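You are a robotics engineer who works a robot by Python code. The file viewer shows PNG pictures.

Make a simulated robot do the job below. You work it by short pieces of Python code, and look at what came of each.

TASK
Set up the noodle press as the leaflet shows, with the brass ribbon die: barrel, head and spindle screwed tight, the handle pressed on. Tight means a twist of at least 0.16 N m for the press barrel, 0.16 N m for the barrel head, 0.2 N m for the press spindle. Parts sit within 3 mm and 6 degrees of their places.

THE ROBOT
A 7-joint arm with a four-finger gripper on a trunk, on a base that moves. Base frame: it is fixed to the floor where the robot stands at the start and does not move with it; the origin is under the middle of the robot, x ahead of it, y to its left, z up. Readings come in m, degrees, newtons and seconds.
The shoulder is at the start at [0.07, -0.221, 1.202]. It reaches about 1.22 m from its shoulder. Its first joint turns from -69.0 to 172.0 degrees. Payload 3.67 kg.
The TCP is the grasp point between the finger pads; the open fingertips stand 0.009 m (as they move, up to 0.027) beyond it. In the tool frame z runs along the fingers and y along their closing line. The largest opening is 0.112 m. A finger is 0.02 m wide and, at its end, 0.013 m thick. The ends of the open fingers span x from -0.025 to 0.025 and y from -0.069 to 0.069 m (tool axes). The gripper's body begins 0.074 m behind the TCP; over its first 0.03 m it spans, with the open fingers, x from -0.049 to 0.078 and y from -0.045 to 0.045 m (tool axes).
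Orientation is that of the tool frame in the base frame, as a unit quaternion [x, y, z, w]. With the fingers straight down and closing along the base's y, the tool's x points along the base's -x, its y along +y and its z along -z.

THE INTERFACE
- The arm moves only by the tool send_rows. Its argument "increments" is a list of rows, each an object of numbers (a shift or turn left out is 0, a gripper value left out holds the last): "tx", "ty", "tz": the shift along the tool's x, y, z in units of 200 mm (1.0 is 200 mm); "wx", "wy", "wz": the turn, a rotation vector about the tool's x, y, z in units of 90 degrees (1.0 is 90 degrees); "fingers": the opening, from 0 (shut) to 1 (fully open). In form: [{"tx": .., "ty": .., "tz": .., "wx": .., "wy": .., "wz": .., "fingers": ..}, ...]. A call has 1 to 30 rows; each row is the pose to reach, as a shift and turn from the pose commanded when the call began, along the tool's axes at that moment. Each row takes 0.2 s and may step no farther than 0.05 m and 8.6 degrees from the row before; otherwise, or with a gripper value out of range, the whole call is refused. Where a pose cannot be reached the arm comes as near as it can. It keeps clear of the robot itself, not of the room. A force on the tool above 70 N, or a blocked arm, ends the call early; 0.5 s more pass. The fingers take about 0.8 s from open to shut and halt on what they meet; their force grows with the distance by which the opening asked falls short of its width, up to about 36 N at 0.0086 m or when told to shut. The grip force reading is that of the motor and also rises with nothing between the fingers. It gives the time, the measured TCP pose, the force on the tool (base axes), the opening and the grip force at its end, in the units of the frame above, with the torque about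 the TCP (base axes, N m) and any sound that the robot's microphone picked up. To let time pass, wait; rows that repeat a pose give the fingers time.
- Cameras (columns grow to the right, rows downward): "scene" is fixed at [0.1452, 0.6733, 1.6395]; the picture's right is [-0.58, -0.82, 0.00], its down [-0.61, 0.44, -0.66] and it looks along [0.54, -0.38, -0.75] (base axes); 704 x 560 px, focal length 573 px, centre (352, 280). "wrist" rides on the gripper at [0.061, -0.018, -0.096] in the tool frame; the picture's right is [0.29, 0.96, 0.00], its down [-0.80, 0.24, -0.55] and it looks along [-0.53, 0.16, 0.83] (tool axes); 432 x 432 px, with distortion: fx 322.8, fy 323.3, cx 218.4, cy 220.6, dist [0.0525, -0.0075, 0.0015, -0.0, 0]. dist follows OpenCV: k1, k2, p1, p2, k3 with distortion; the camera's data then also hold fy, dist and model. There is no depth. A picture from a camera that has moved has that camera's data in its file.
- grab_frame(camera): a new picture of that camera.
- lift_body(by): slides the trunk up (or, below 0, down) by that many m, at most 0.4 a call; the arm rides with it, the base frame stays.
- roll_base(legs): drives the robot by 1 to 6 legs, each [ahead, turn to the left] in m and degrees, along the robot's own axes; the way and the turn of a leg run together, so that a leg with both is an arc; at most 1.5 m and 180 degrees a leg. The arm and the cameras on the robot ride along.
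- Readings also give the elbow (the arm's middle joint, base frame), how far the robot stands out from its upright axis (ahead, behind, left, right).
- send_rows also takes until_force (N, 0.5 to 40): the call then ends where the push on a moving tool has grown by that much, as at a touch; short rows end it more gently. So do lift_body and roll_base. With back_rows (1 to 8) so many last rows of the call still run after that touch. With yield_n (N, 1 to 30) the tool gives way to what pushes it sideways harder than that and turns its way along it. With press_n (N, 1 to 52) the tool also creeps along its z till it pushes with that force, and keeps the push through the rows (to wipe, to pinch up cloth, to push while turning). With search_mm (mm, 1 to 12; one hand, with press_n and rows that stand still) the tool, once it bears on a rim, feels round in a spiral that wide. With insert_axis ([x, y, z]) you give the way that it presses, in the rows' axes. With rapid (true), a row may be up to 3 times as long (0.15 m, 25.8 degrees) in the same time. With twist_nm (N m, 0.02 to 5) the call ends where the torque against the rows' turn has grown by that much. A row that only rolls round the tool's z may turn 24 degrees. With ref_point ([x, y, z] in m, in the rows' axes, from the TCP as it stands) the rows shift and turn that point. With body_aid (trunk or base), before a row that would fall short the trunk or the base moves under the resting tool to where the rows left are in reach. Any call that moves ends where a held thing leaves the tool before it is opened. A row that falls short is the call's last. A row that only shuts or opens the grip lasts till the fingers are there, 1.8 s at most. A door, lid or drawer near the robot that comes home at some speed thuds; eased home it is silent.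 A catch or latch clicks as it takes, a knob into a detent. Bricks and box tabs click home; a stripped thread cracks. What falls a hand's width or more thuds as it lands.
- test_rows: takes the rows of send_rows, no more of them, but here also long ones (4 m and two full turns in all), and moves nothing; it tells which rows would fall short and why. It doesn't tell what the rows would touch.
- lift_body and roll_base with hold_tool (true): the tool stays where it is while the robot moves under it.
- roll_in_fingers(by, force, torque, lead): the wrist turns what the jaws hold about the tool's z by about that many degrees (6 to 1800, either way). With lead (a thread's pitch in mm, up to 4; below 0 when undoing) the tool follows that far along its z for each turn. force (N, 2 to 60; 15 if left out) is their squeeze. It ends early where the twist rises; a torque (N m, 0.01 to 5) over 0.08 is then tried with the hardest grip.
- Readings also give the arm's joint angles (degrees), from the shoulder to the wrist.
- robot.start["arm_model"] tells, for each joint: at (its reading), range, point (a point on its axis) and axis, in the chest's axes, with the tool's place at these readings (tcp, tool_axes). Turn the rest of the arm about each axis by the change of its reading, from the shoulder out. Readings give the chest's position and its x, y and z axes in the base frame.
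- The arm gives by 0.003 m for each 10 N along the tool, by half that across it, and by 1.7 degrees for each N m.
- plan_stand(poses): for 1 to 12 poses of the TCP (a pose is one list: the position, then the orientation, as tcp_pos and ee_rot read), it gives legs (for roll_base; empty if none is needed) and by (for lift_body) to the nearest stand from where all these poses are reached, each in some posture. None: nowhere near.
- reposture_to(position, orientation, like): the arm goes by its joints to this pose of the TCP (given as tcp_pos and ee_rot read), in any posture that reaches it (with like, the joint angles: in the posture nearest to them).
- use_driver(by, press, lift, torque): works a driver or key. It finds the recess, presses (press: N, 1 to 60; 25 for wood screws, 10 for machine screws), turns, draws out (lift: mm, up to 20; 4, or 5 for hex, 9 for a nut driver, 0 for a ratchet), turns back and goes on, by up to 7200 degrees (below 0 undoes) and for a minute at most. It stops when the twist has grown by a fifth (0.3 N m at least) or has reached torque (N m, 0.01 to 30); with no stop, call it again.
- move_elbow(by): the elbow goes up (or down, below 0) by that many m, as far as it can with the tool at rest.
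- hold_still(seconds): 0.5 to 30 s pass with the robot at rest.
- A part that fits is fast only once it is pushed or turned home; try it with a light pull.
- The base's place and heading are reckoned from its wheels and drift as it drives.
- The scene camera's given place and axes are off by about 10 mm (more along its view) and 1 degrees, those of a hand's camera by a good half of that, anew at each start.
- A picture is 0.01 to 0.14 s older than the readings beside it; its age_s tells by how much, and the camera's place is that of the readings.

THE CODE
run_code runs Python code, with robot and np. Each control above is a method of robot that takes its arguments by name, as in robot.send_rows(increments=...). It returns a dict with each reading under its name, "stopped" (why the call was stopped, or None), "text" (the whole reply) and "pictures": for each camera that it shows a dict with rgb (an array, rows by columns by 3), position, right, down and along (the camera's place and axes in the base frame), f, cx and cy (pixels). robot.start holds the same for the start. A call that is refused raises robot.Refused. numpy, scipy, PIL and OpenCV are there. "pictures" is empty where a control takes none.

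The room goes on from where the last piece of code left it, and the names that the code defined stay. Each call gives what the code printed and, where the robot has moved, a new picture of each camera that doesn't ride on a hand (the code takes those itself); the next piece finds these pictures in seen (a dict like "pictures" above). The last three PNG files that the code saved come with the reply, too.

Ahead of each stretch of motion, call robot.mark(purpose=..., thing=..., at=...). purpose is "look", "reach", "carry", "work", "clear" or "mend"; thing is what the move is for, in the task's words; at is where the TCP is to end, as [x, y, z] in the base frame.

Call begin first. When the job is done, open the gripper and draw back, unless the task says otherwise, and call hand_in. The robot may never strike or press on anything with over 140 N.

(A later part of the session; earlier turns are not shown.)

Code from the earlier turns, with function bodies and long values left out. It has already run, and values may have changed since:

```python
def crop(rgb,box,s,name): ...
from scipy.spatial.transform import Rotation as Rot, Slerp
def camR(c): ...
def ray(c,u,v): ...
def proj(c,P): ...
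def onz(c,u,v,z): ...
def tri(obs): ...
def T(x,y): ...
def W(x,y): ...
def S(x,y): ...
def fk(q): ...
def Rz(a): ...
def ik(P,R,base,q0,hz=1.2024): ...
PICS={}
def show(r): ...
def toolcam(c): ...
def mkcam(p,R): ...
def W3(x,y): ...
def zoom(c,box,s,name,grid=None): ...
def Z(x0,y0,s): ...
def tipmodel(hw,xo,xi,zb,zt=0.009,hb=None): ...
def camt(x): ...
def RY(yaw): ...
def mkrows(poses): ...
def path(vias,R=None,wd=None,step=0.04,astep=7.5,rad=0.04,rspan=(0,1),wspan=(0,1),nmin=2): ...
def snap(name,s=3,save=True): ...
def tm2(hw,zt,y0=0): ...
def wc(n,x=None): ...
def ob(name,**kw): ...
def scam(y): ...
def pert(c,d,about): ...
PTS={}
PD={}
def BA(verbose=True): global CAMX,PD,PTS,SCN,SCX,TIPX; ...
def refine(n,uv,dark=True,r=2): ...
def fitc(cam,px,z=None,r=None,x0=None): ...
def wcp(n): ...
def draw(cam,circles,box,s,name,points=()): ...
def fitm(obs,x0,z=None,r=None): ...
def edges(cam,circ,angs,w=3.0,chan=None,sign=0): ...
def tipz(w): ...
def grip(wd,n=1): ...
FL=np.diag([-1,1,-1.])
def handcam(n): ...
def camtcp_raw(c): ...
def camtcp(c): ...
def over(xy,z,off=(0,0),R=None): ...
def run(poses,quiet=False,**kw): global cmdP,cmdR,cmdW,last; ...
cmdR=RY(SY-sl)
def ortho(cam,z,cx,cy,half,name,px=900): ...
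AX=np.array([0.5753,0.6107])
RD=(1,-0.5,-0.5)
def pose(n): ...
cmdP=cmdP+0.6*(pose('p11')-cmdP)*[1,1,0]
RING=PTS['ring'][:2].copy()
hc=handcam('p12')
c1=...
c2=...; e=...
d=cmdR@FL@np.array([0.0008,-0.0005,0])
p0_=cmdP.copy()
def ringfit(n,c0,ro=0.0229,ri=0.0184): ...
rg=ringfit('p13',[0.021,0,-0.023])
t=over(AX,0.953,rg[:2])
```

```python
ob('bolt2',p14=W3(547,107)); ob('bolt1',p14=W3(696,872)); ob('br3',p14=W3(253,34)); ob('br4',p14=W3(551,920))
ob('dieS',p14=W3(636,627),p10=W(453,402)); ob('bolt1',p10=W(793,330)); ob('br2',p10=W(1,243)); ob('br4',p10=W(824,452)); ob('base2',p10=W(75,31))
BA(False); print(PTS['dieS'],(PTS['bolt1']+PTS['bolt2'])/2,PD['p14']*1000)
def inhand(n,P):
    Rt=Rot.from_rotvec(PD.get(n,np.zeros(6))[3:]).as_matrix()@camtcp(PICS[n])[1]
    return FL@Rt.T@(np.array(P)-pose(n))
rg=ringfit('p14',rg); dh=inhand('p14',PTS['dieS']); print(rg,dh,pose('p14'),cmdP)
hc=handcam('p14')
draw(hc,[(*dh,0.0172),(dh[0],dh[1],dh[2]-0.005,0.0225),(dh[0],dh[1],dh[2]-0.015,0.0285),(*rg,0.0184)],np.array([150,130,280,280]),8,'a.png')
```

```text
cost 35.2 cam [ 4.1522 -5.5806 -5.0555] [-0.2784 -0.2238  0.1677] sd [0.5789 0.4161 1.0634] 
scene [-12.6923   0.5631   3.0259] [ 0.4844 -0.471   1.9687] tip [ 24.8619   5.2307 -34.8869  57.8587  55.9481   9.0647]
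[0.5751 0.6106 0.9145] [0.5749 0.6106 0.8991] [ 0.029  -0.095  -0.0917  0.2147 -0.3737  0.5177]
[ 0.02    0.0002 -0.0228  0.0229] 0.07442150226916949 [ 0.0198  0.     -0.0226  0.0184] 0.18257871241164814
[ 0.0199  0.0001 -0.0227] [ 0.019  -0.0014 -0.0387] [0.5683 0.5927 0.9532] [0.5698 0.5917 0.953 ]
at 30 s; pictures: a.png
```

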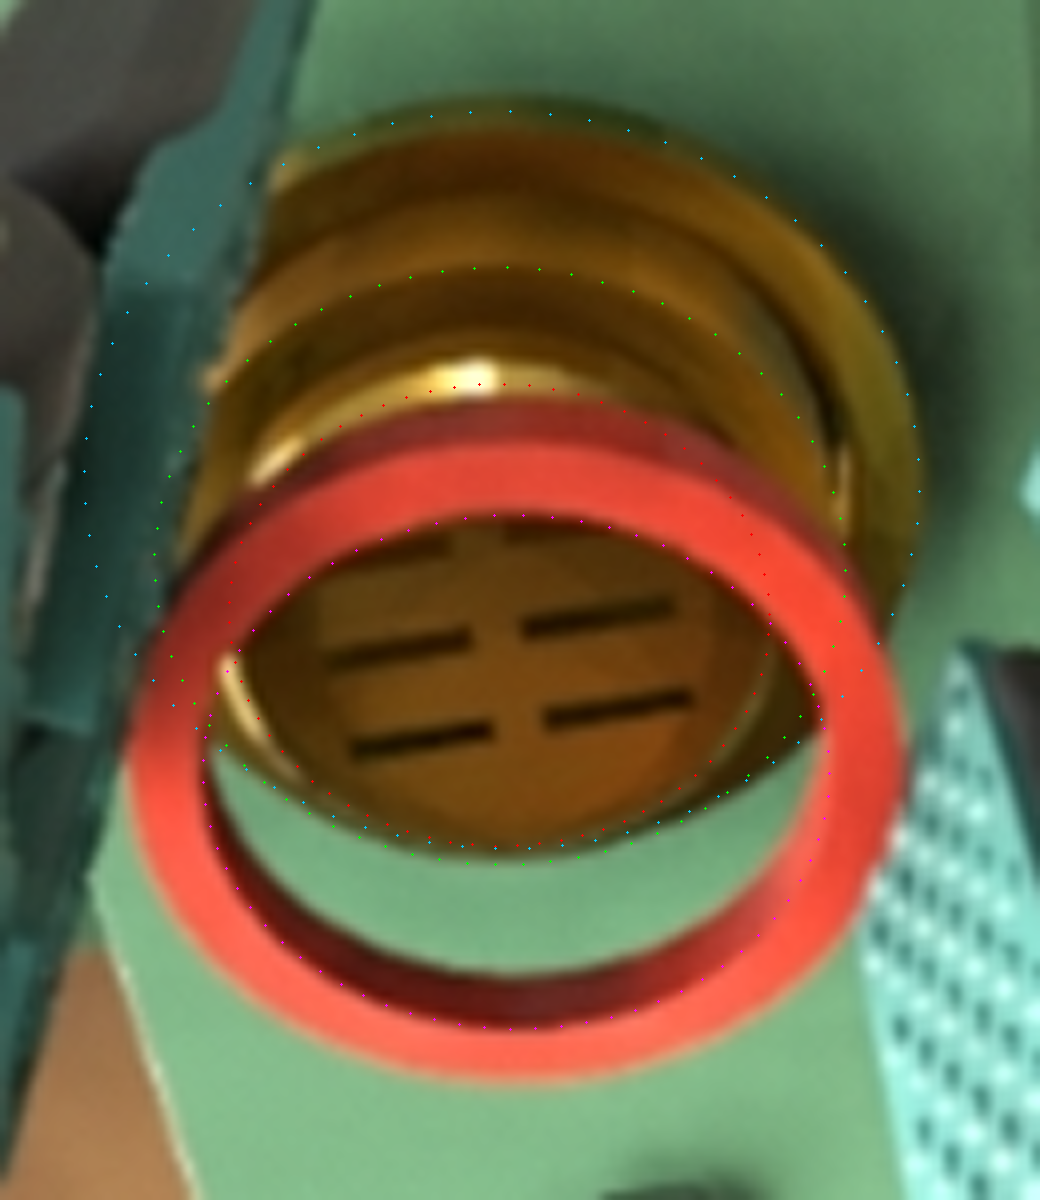

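```python
d=cmdR@FL@np.array([*(dh-rg)[:2],0]); p0_=cmdP.copy()
run([(p0_+d*k+[0,0,-dz],cmdR,None) for k,dz in ((0.6,0.003),(1,0.007),(1,0.0095))])
c=snap('p15',save=False)
zoom(c,(150,130,280,280),8,'a.png'); zoom(c,(0,0,432,432),3,'b.png')
```

```text
{'t': 31.2, 'stopped': None, 'tcp_pos': [0.5693, 0.5911, 0.944], 'ee_rot': [-0.597, 0.802, 0.0, 0.001], 'contact_force': [-0.4, -0.1, 0.0], 'torque': [0.0, -0.02, -0.04], 'grip_width': 0.0456, 'grip_force': 18.1, 'joint angles': [128.1, 2.0, 18.3, 89.7, -23.3, -42.6, 5.9]}
["joints allow a turn about the tool's z of: [120.0, -200.0]"]
cmd [0.571  0.5904 0.9435]
p15 camtcp [0.5699 0.5915 0.9438] read [0.5693 0.5911 0.944 ] cmd [0.571  0.5904 0.9435]
at 31 s; pictures: scene, a.png, b.png
```

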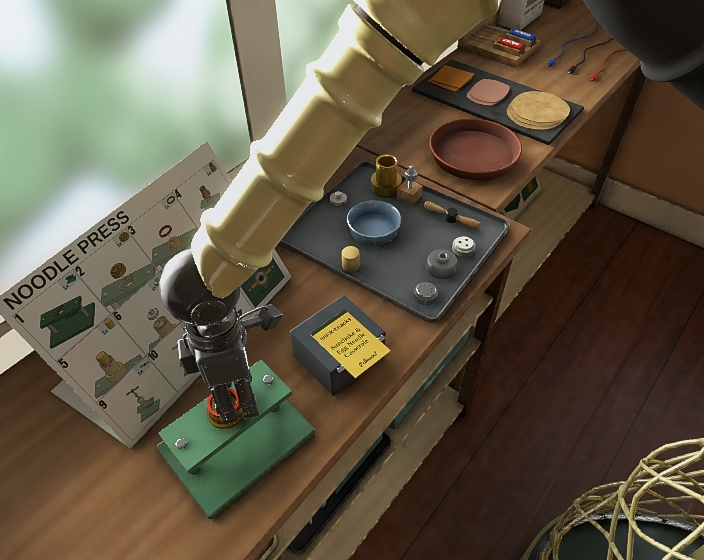

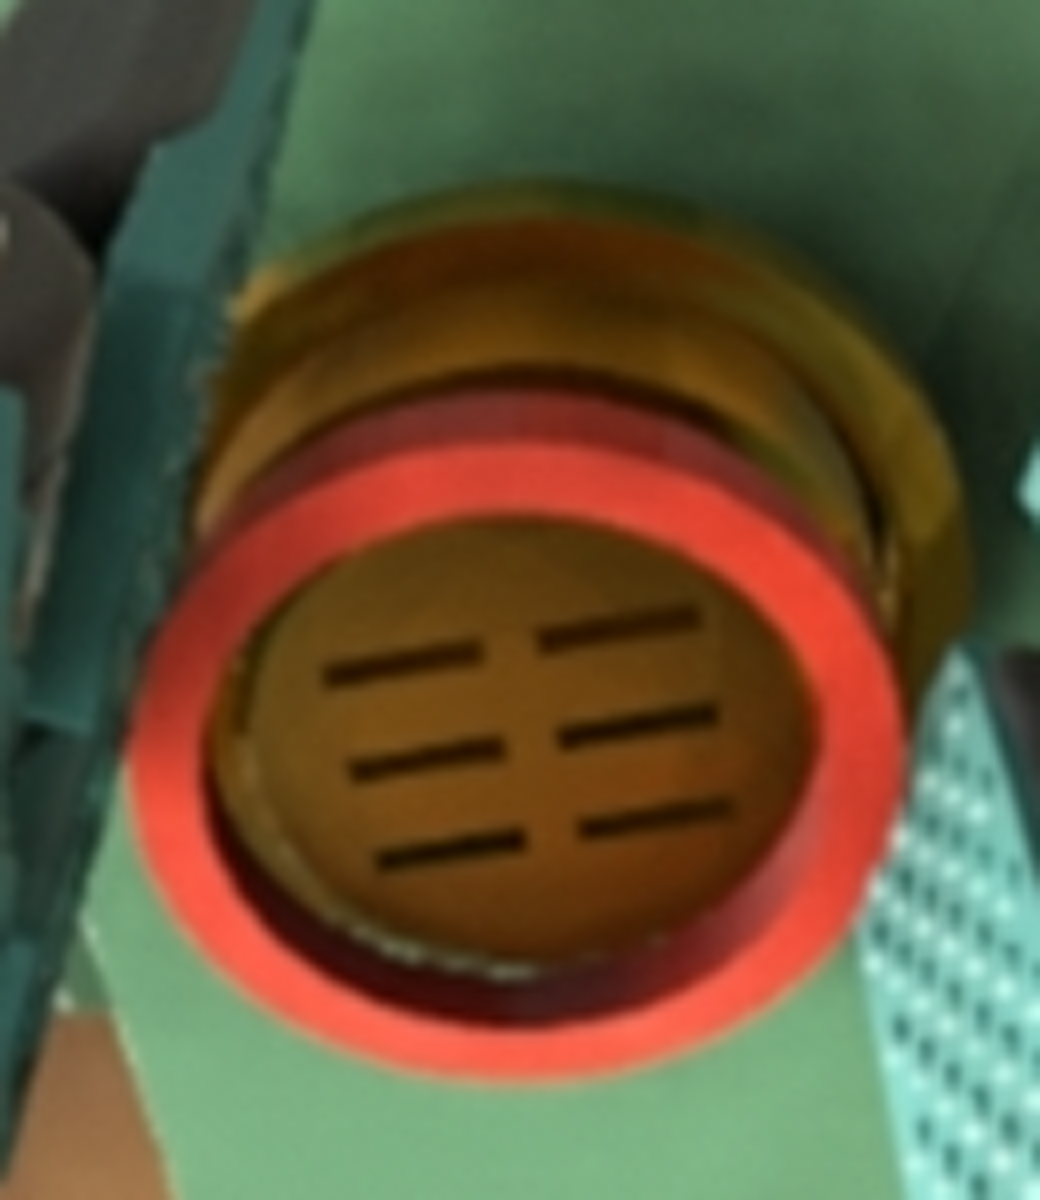

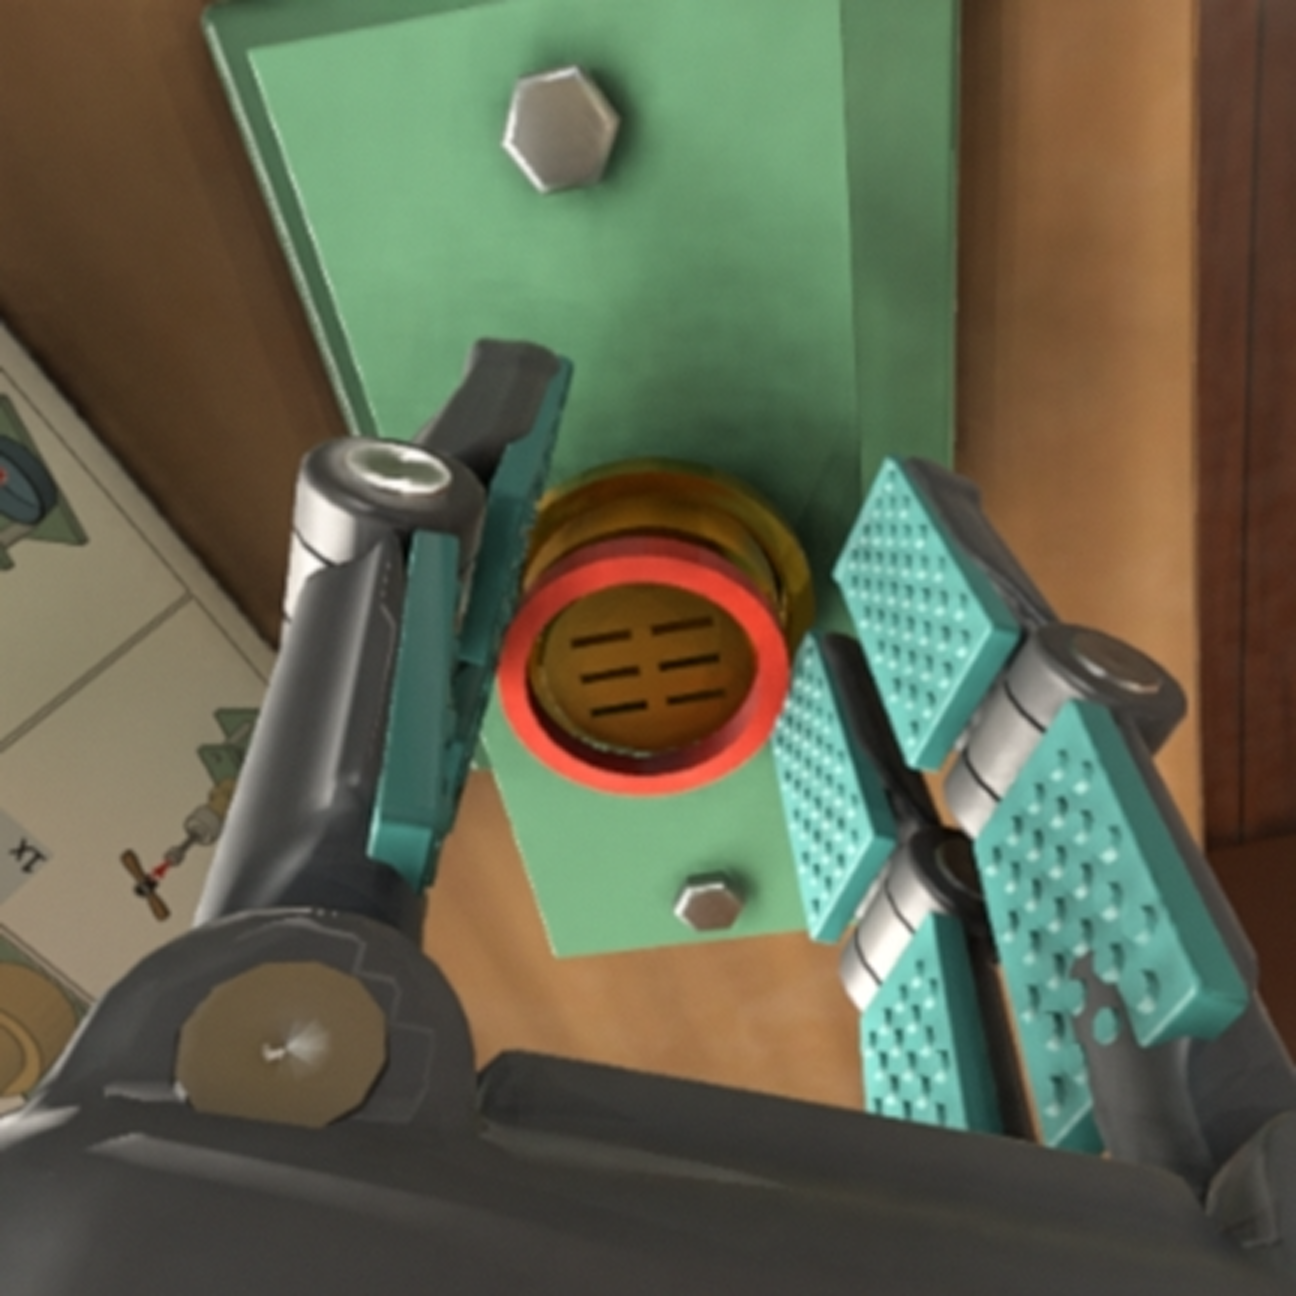

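```python
ob('bolt2',p15=W3(559,130)); ob('bolt1',p15=W3(707,908)); ob('br3',p15=W3(248,51)); ob('br4',p15=W3(557,957)); ob('dieS',p15=Z(150,130,8)(531,743))
BA(False)
dh=inhand('p15',PTS['dieS']); rg=ringfit('p15',rg); print(dh,rg,onz(handcam('p15'),*Z(150,130,8)(531,743),dh[2]))
dd=(dh-rg)[:2]
if np.linalg.norm(dd)<0.0015:
    d=cmdR@FL@np.array([*dd,0]); p0_=cmdP.copy()
    run([(p0_+d+[0,0,-dz],cmdR,None) for dz in (0.001,0.003,0.005,0.007,0.009,0.011)],until_force=5)
    c=snap('p16',save=False); zoom(c,(150,130,280,280),8,'a.png')
```

```text
cost 37.2 cam [ 4.3555 -5.6115 -5.3106] [-0.2657 -0.2444  0.1651] sd [0.5416 0.3916 1.0124] 
scene [-13.0907   0.77     2.9978] [ 0.4671 -0.4925  1.9648] tip [ 24.928    5.2452 -34.9632  58.0431  56.0826   9.0664]
[ 0.0199  0.0002 -0.0227  0.0229] 0.050396825296837894 [ 0.0195 -0.0001 -0.022   0.0184] 0.17328377104080592
[ 0.02    0.0011 -0.0286] [ 0.0197  0.     -0.0224] [ 0.0204  0.0011 -0.0286]
{'t': 32.9, 'stopped': "stopped in row 6: the force on the tool changed by as much as was asked; the commanded pose now lies on the row's line, as far along as the tool got", 'tcp_pos': [0.57, 0.5904, 0.9373], 'ee_rot': [-0.597, 0.802, 0.0, 0.001], 'contact_force': [-0.4, -0.9, 0.5], 'torque': [0.03, 0.03, 0.03], 'grip_width': 0.0456, 'grip_force': 17.8, 'joint angles': [127.8, 1.8, 18.2, 89.7, -23.3, -42.1, 5.9]}
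["joints allow a turn about the tool's z of: [120.0, -200.0]", "stopped in row 6: the force on the tool changed by as much as was asked; the commanded pose now lies on the row's line, as far along as the tool got"]
cmd [0.5701 0.591  0.9373]
p16 camtcp [0.5698 0.5912 0.938 ] read [0.57   0.5904 0.9373] cmd [0.5701 0.591  0.9373]
at 33 s; pictures: scene, a.png
```

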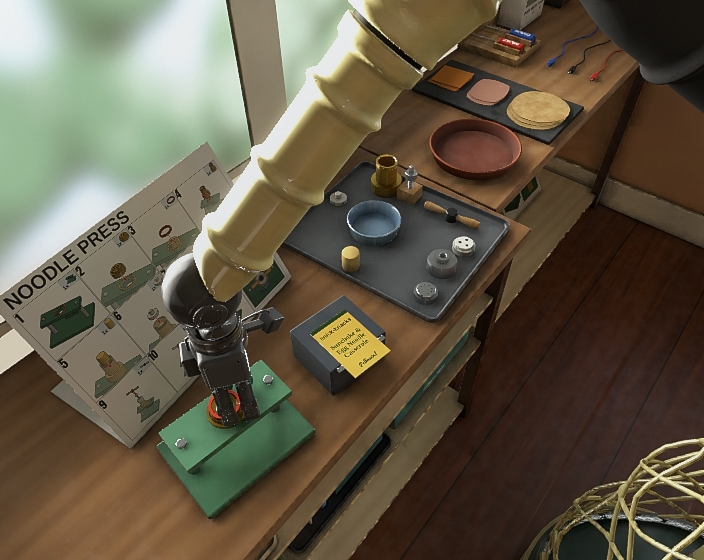

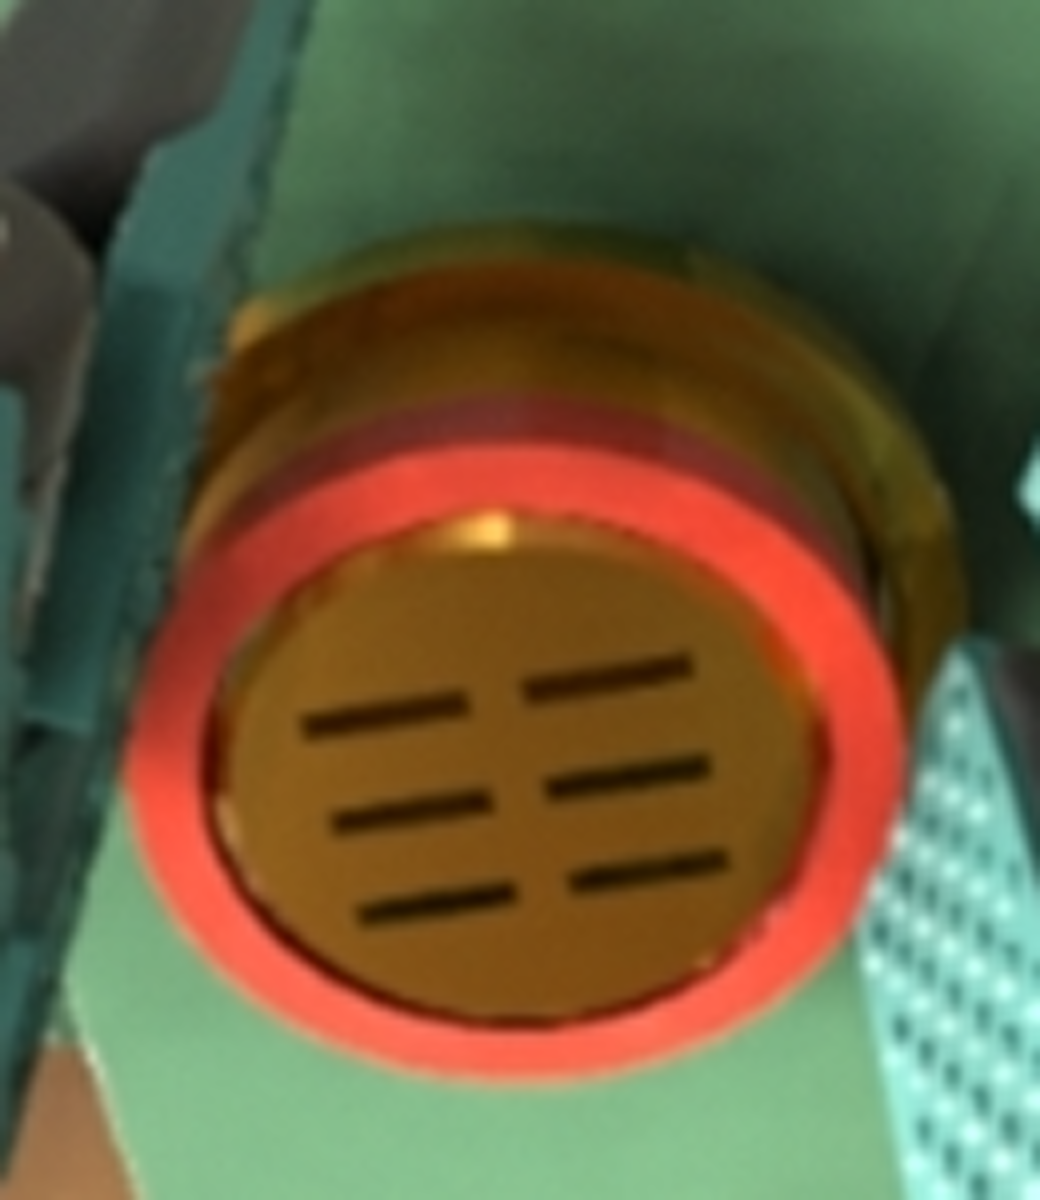

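```python
AX=(PTS['bolt1']+PTS['bolt2'])[:2]/2; print(AX,PTS['dieS'],PTS['barreltop'],PTS['spindle'],PTS['piston'],PTS['hub'])
robot.mark(purpose='clear',thing='red ring',at=[0.570,0.591,0.98])
run(grip(0.064),quiet=True)
robot.mark(purpose='reach',thing='press barrel',at=[0.938,0.064,0.876])
t=np.array([*PTS['barreltop'][:2],0.945])
run(path([cmdP+[0,0,0.055],t+[-0.01,0.01,0.04],t],RY(24),rad=0.06,rspan=(0.1,0.9)))
c=snap('p17')
```

```text
[0.5747 0.6106] [0.5749 0.6107 0.9152] [0.9386 0.0641 0.8819] [0.8842 0.0407 0.8902] [0.9633 0.1754 0.8279] [0.7771 0.0111 0.8284]
{'t': 37.9, 'stopped': None, 'tcp_pos': [0.9388, 0.0633, 0.9442], 'ee_rot': [-0.206, 0.979, 0.0, 0.001], 'contact_force': [0.2, -0.3, 0.7], 'torque': [0.0, 0.02, 0.01], 'grip_width': 0.0636, 'grip_force': 0.2, 'joint angles': [145.2, 38.1, -21.6, 94.2, -23.9, -40.2, 5.6]}
["joints allow a turn about the tool's z of: [230.0, -200.0]"]
cmd [0.9386 0.0641 0.945 ]
p17 camtcp [0.9386 0.0642 0.9446] read [0.9388 0.0633 0.9442] cmd [0.9386 0.0641 0.945 ]
at 38 s; pictures: scene, p17.png
```

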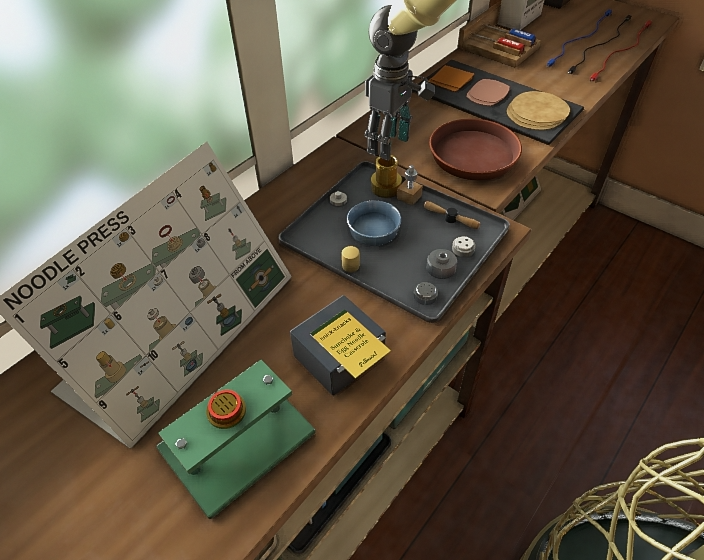

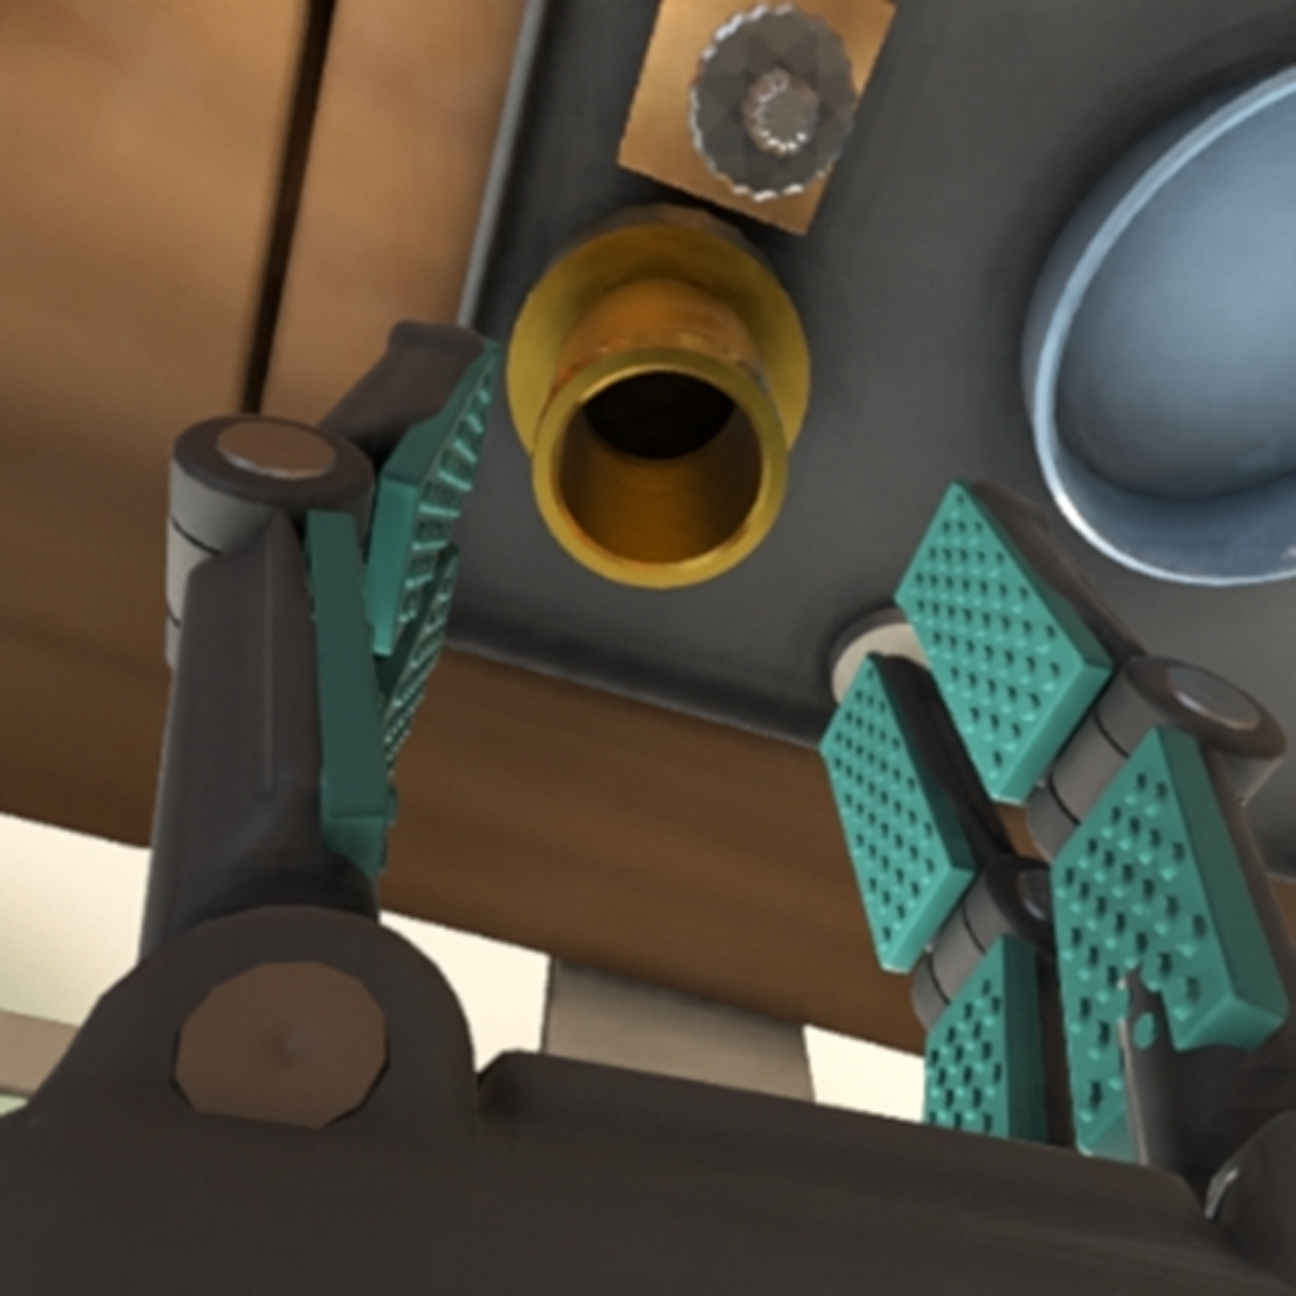

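```python
cam=wcp('p17')
px=[W3(*p) for p in [(531,465),(560,385),(655,349),(750,385),(788,468),(750,552),(660,588),(570,552)]]
c1,e=fitc(cam,px,z=0.882); print(c1,e)
ob('barreltop',p17=tuple(proj(cam,c1[:3])[0])); ob('spindle',p17=W3(781,120))
BA(False); print(PTS['barreltop'],PTS['spindle'],PD['p17']*1000)
cam=wcp('p17'); zb=PTS['barreltop'][2]
c1,e=fitc(cam,px,z=zb); print(c1,e)
pin=[W3(*p) for p in [(553,465),(580,400),(657,370),(735,400),(765,468),(735,535),(660,563),(585,535)]]; print(fitc(cam,pin,z=zb))
pf=[W3(*p) for p in [(506,365),(530,290),(590,236),(660,221),(735,240),(790,295),(811,370),(797,430),(520,430)]]
for z in (.826,.830,.834): print(fitc(cam,pf,z=z)[0])
x,y=c1[:2]
cir=[(x,y,zb,c1[3]),(x,y,.830,.0345),(x,y,.804,.0345),(x,y,.830,c1[3])]
draw(SCN,cir,np.array([355,145,435,215]),13,'a.png'); draw(cam,cir,np.array([155,0,305,205]),6,'b.png')
```

```text
[0.9414 0.0627 0.882  0.023 ] [-0.03  0.64 -0.38 -0.28  0.27  0.1   0.05 -0.35]
cost 38.3 cam [ 4.4011 -5.6298 -5.4089] [-0.2551 -0.2427  0.1483] sd [0.5375 0.3826 1.011 ] 
scene [-13.6283   0.6049   3.4354] [ 0.4493 -0.4988  2.0243] tip [ 24.9446   5.2495 -34.9736  58.1198  56.1299   9.0683]
[0.9416 0.0629 0.8804] [0.8872 0.0392 0.8885] [-0.2868 -0.0741 -0.0598 -0.066   0.19   -0.1218]
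[0.9416 0.063  0.8804 0.0233] [-0.03  0.64 -0.39 -0.29  0.27  0.1   0.04 -0.36]
(array([0.941 , 0.0625, 0.8804, 0.019 ]), array([ 0.3 ,  0.23, -0.39, -0.17,  0.32,  0.22, -0.38, -0.13]))
[0.9422 0.0638 0.826  0.0345]
[0.9412 0.0629 0.83   0.0339]
[0.9402 0.0621 0.834  0.0333]
at 38 s; pictures: a.png, b.png
```

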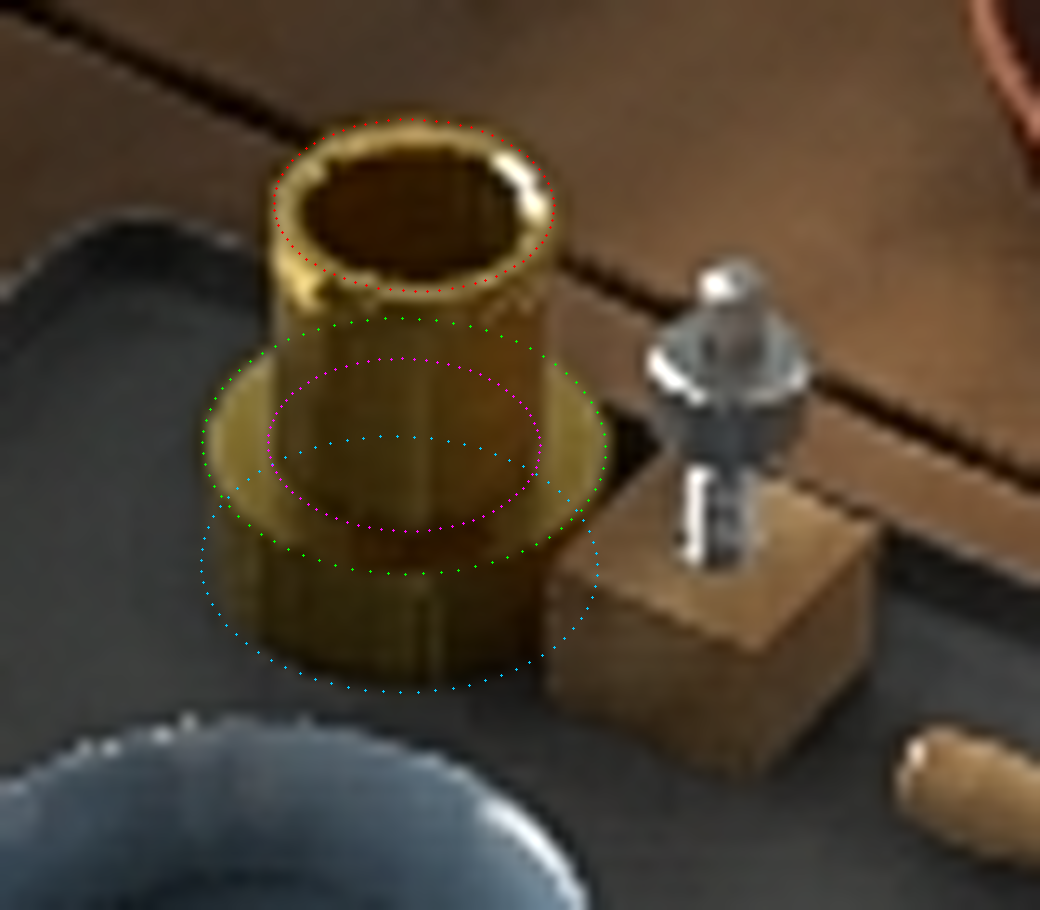

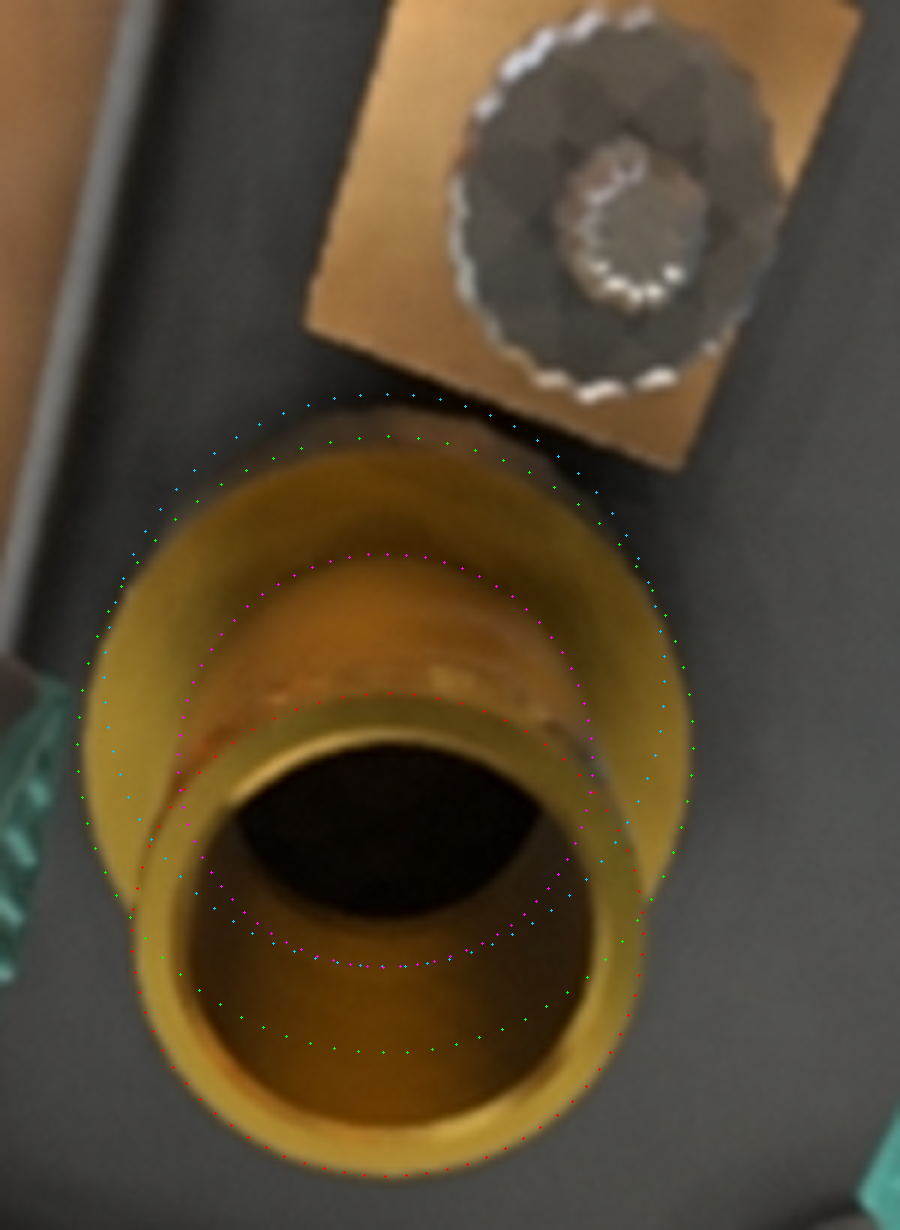

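```python
off=(pose('p17')-cmdP)*[1,1,0]; print(off)
t=np.array([0.9412,0.0628,0.873])-0.5*off
p=path([t+[0,0,0.04],t],step=0.025,rad=0.02)
run(p+[(p[-1][0],p[-1][1],0.035)])
c=snap('p18')
```

```text
[-0.0002  0.0001 -0.    ]
{'t': 39.7, 'stopped': None, 'tcp_pos': [0.939, 0.0629, 0.8726], 'ee_rot': [-0.209, 0.978, 0.001, -0.001], 'contact_force': [-1.0, 1.0, -0.8], 'torque': [0.22, 0.03, 0.07], 'grip_width': 0.0456, 'grip_force': 36.4, 'joint angles': [137.9, 40.8, -18.6, 92.6, -24.9, -35.5, 6.1]}
["joints allow a turn about the tool's z of: [230.0, -200.0]"]
cmd [0.9413 0.0628 0.873 ]
p18 camtcp [0.9403 0.0633 0.8725] read [0.939  0.0629 0.8726] cmd [0.9413 0.0628 0.873 ]
at 40 s; pictures: scene, p18.png
```

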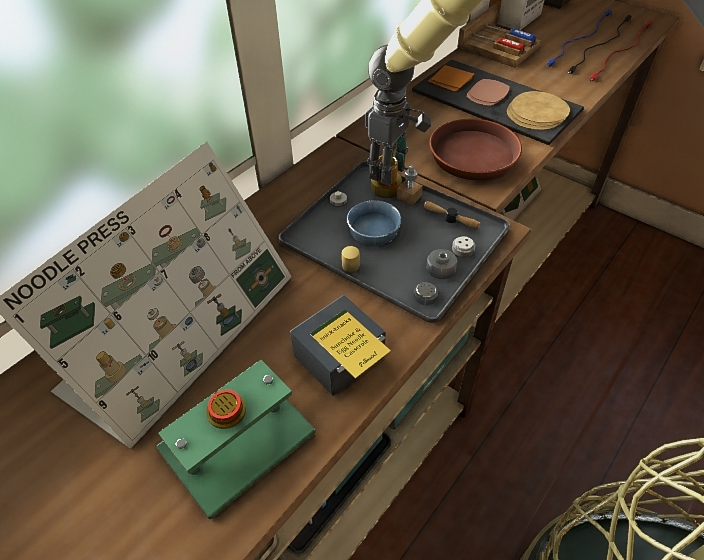

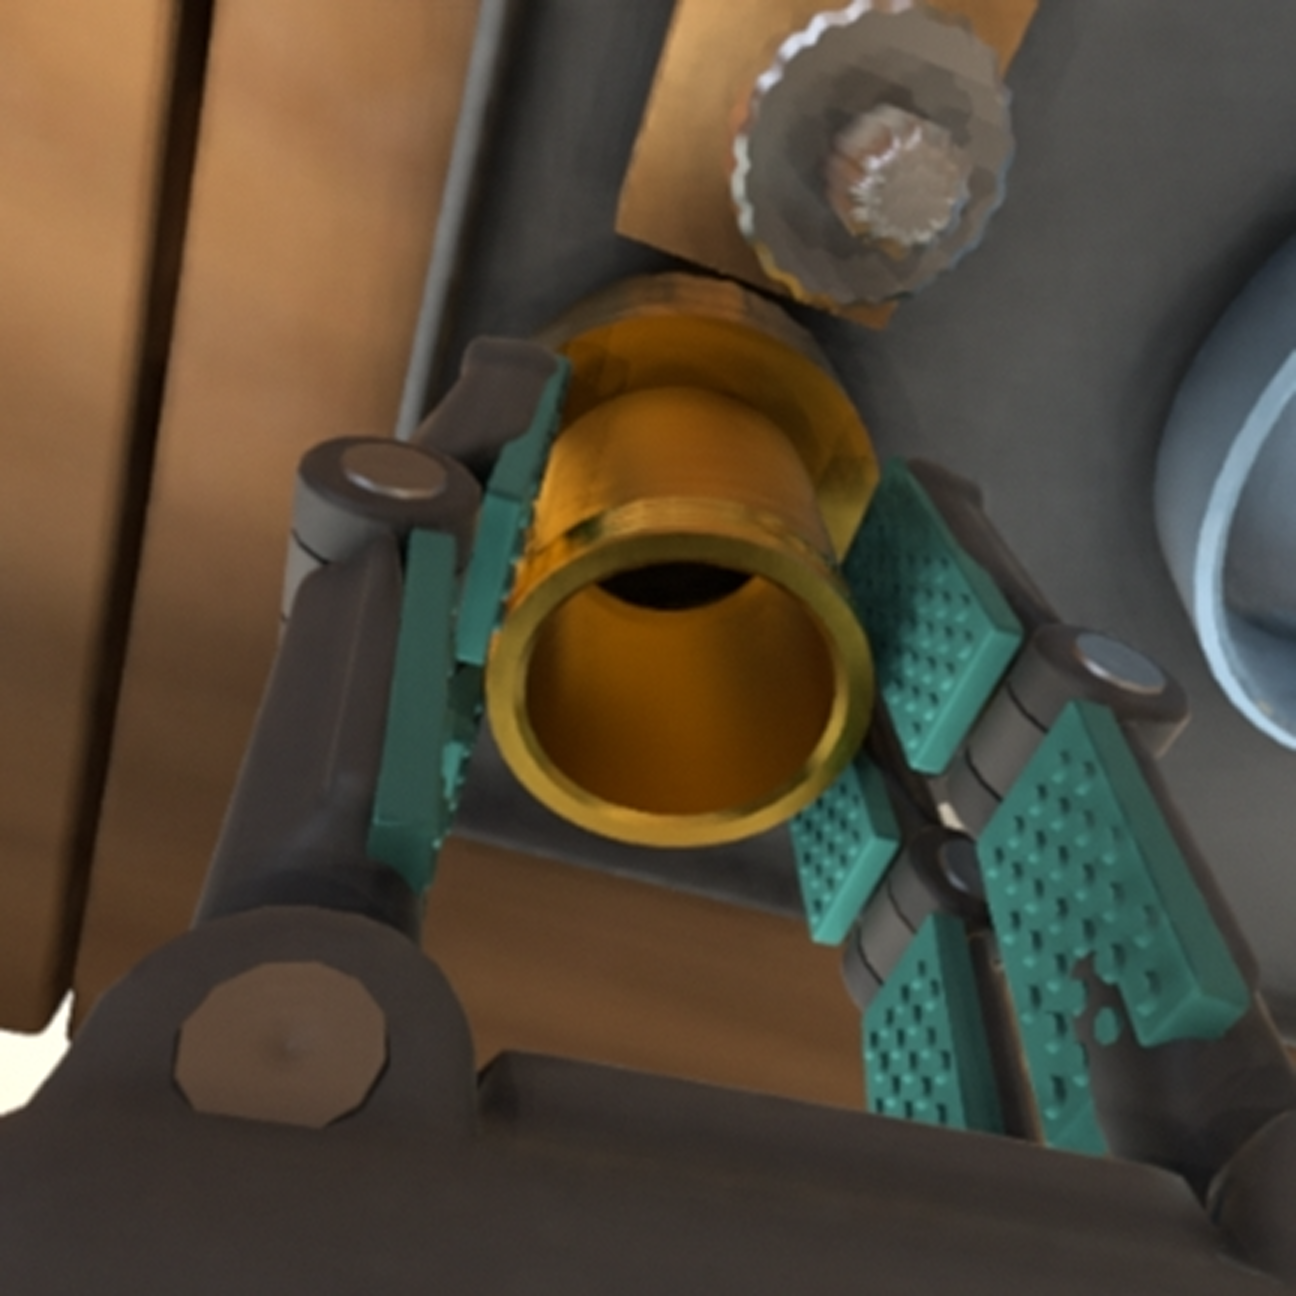

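```python
ob('spindle',p18=W3(905,186))
robot.mark(purpose='carry',thing='press barrel',at=[*AX,0.968])
t=np.array([*AX,0.997])
run(path([cmdP+[0,0,0.13],t+[0,0,0.035],t],RY(189),rad=0.06,rspan=(0.08,0.95),astep=8.3))
c=snap('p19')
```

```text
{'t': 45.3, 'stopped': None, 'tcp_pos': [0.5738, 0.6102, 0.998], 'ee_rot': [0.997, 0.08, 0.0, 0.002], 'contact_force': [-0.3, -0.4, -4.5], 'torque': [0.03, -0.01, 0.01], 'grip_width': 0.0456, 'grip_force': 35.6, 'joint angles': [122.3, 15.9, 39.7, 86.2, -49.9, -58.8, -93.4]}
["joints allow a turn about the tool's z of: [220.0, -90.0]"]
cmd [0.5747 0.6106 0.997 ]
p19 camtcp [0.5741 0.611  0.9974] read [0.5738 0.6102 0.998 ] cmd [0.5747 0.6106 0.997 ]
at 45 s; pictures: scene, p19.png
```

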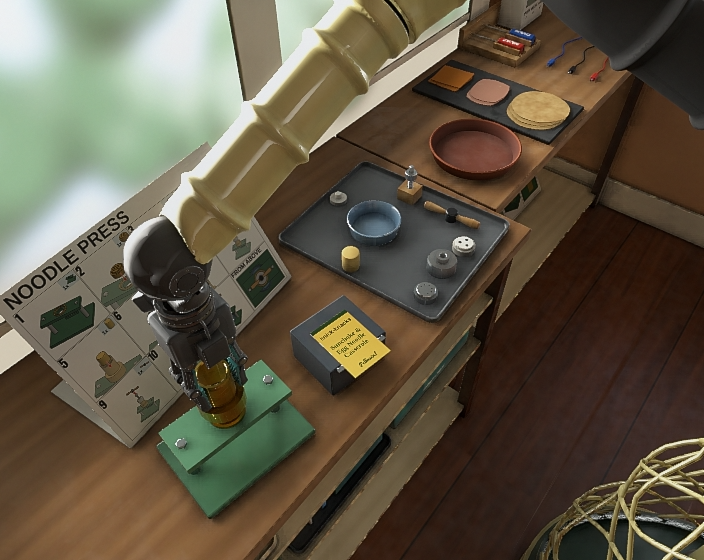

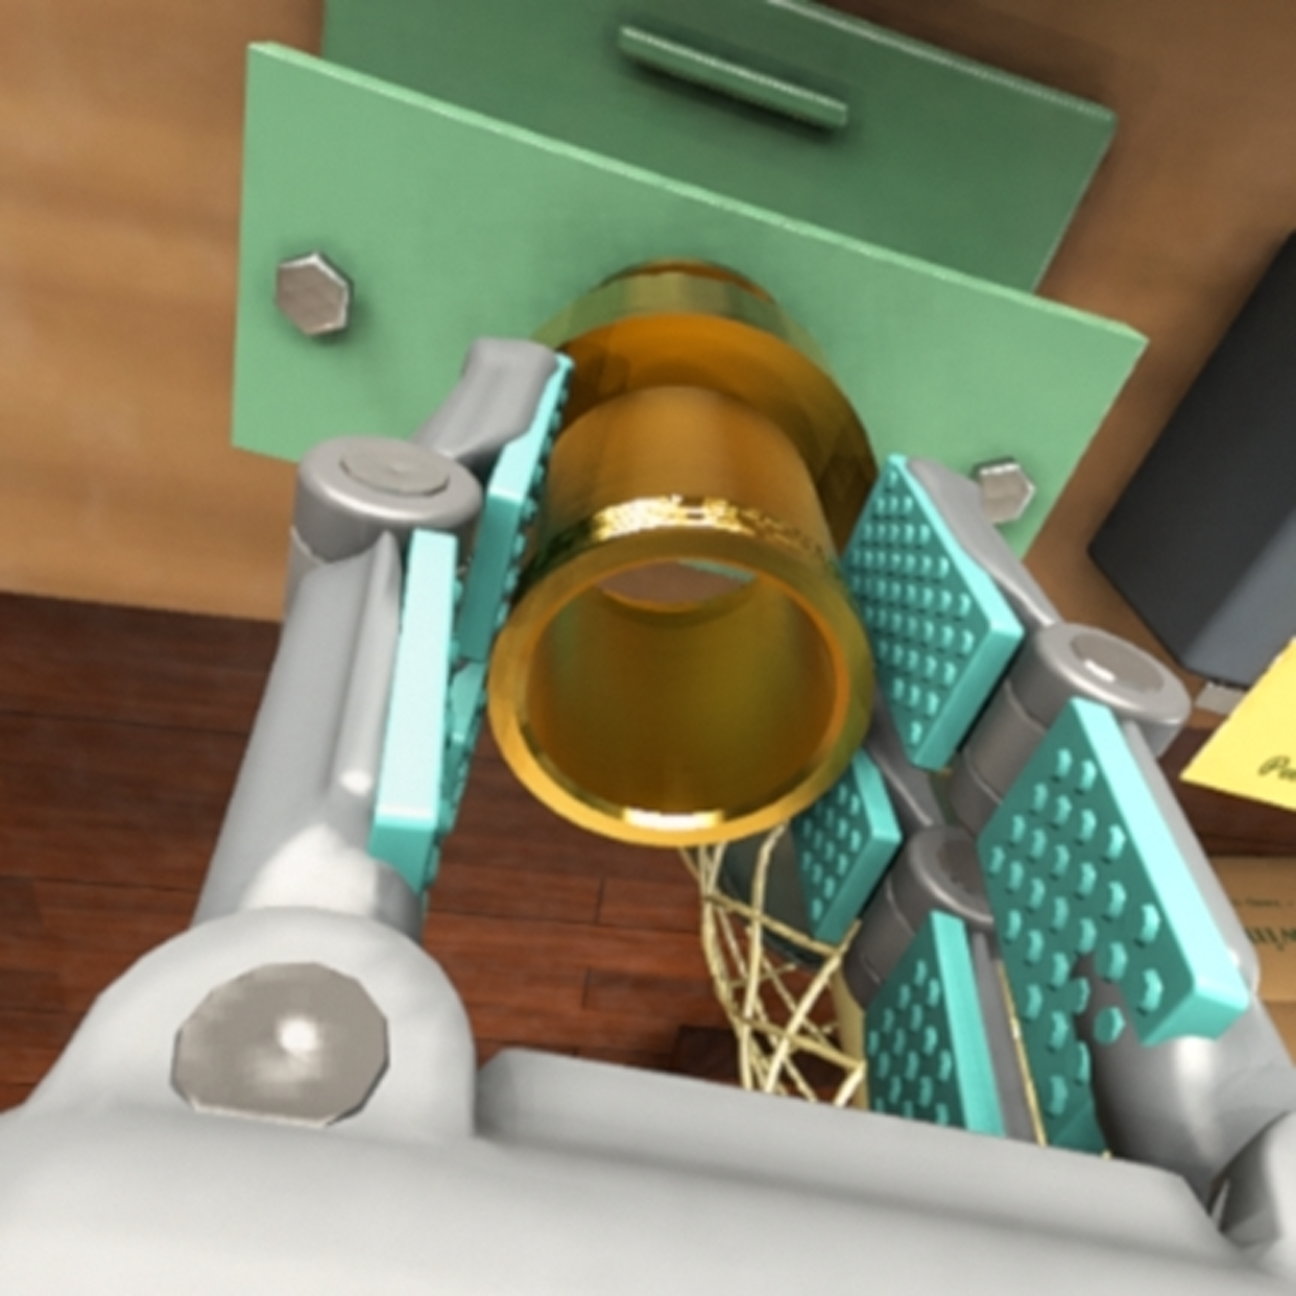

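```python
ob('bolt1',p19=W3(311,297)); ob('br4',p19=W3(249,47)); ob('br1',p19=W3(231,443)); ob('br3',p19=W3(1147,341)); ob('n2',p19=W3(1181,776))
BA(False); print(PTS['spindle'],PD['p19']*1000)
AX=(PTS['bolt1']+PTS['bolt2'])[:2]/2; print(AX)
print('axis in hand',inhand('p19',[*AX,0.90]),inhand('p19',[*AX,1.0]))
for n in ('p18','p19'):
    hc=handcam(n); c1=np.array([0,0,0.008,0.0233])
    px=[W3(*p) for p in [(486,680),(520,595),(590,548),(680,531),(770,545),(840,595),(874,680),(845,775),(770,832),(680,847),(580,820),(515,760)]]
    c1,e=fitc(hc,px,r=0.0233,x0=c1); print(n,c1,e.std())
    for it in range(2):
        px=edges(hc,c1,np.r_[np.arange(-60,50,8),np.arange(130,240,8)],w=2.5); c1,e=fitc(hc,px,r=0.0233,x0=c1)
    print(n,c1,e.std())
    c2=np.array([0,0,c1[2]-0.051,0.034])
    for it in range(3):
        px=edges(hc,c2,np.arange(120,215,6),w=3); c2,e=fitc(hc,px,z=c2[2],r=0.034,x0=c2)
    print('flange',c2,e.std())
a=inhand('p19',[*AX,0.90])
draw(hc,[c1,c2,(c2[0],c2[1],c1[2]-0.077,0.034),(*a,0.0285)],np.array([150,70,305,295]),6,'a.png')
```

```text
cost 43.0 cam [ 4.1994 -5.4194 -5.2467] [-0.1858 -0.2131  0.1664] sd [0.4807 0.3454 0.9426] 
scene [-12.4504   1.8319   1.5072] [ 0.3609 -0.5011  1.9692] tip [ 24.8756   5.2354 -34.873   57.9874  56.0073   9.0583]
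[0.887  0.0391 0.8883] [-0.1168  0.6668  0.439   0.5258 -0.0123 -1.1633]
[0.5745 0.6103]
axis in hand [-0.0005  0.0009 -0.0978] [-0.0003  0.0014  0.0022]
p18 [ 0.0007 -0.0002  0.0076  0.0233] 0.40837754862654024
p18 [ 0.001  -0.0005  0.0076  0.0233] 0.1369921046436395
flange [ 0.0009 -0.0014 -0.0434  0.034 ] 0.384217569218103
p19 [ 0.0007 -0.0002  0.0076  0.0233] 0.40837754862654024
p19 [ 0.0002 -0.0006  0.0083  0.0233] 0.24747272875872592
flange [-0.0057 -0.0108 -0.0427  0.034 ] 0.3247730761938375
at 45 s; pictures: a.png
```

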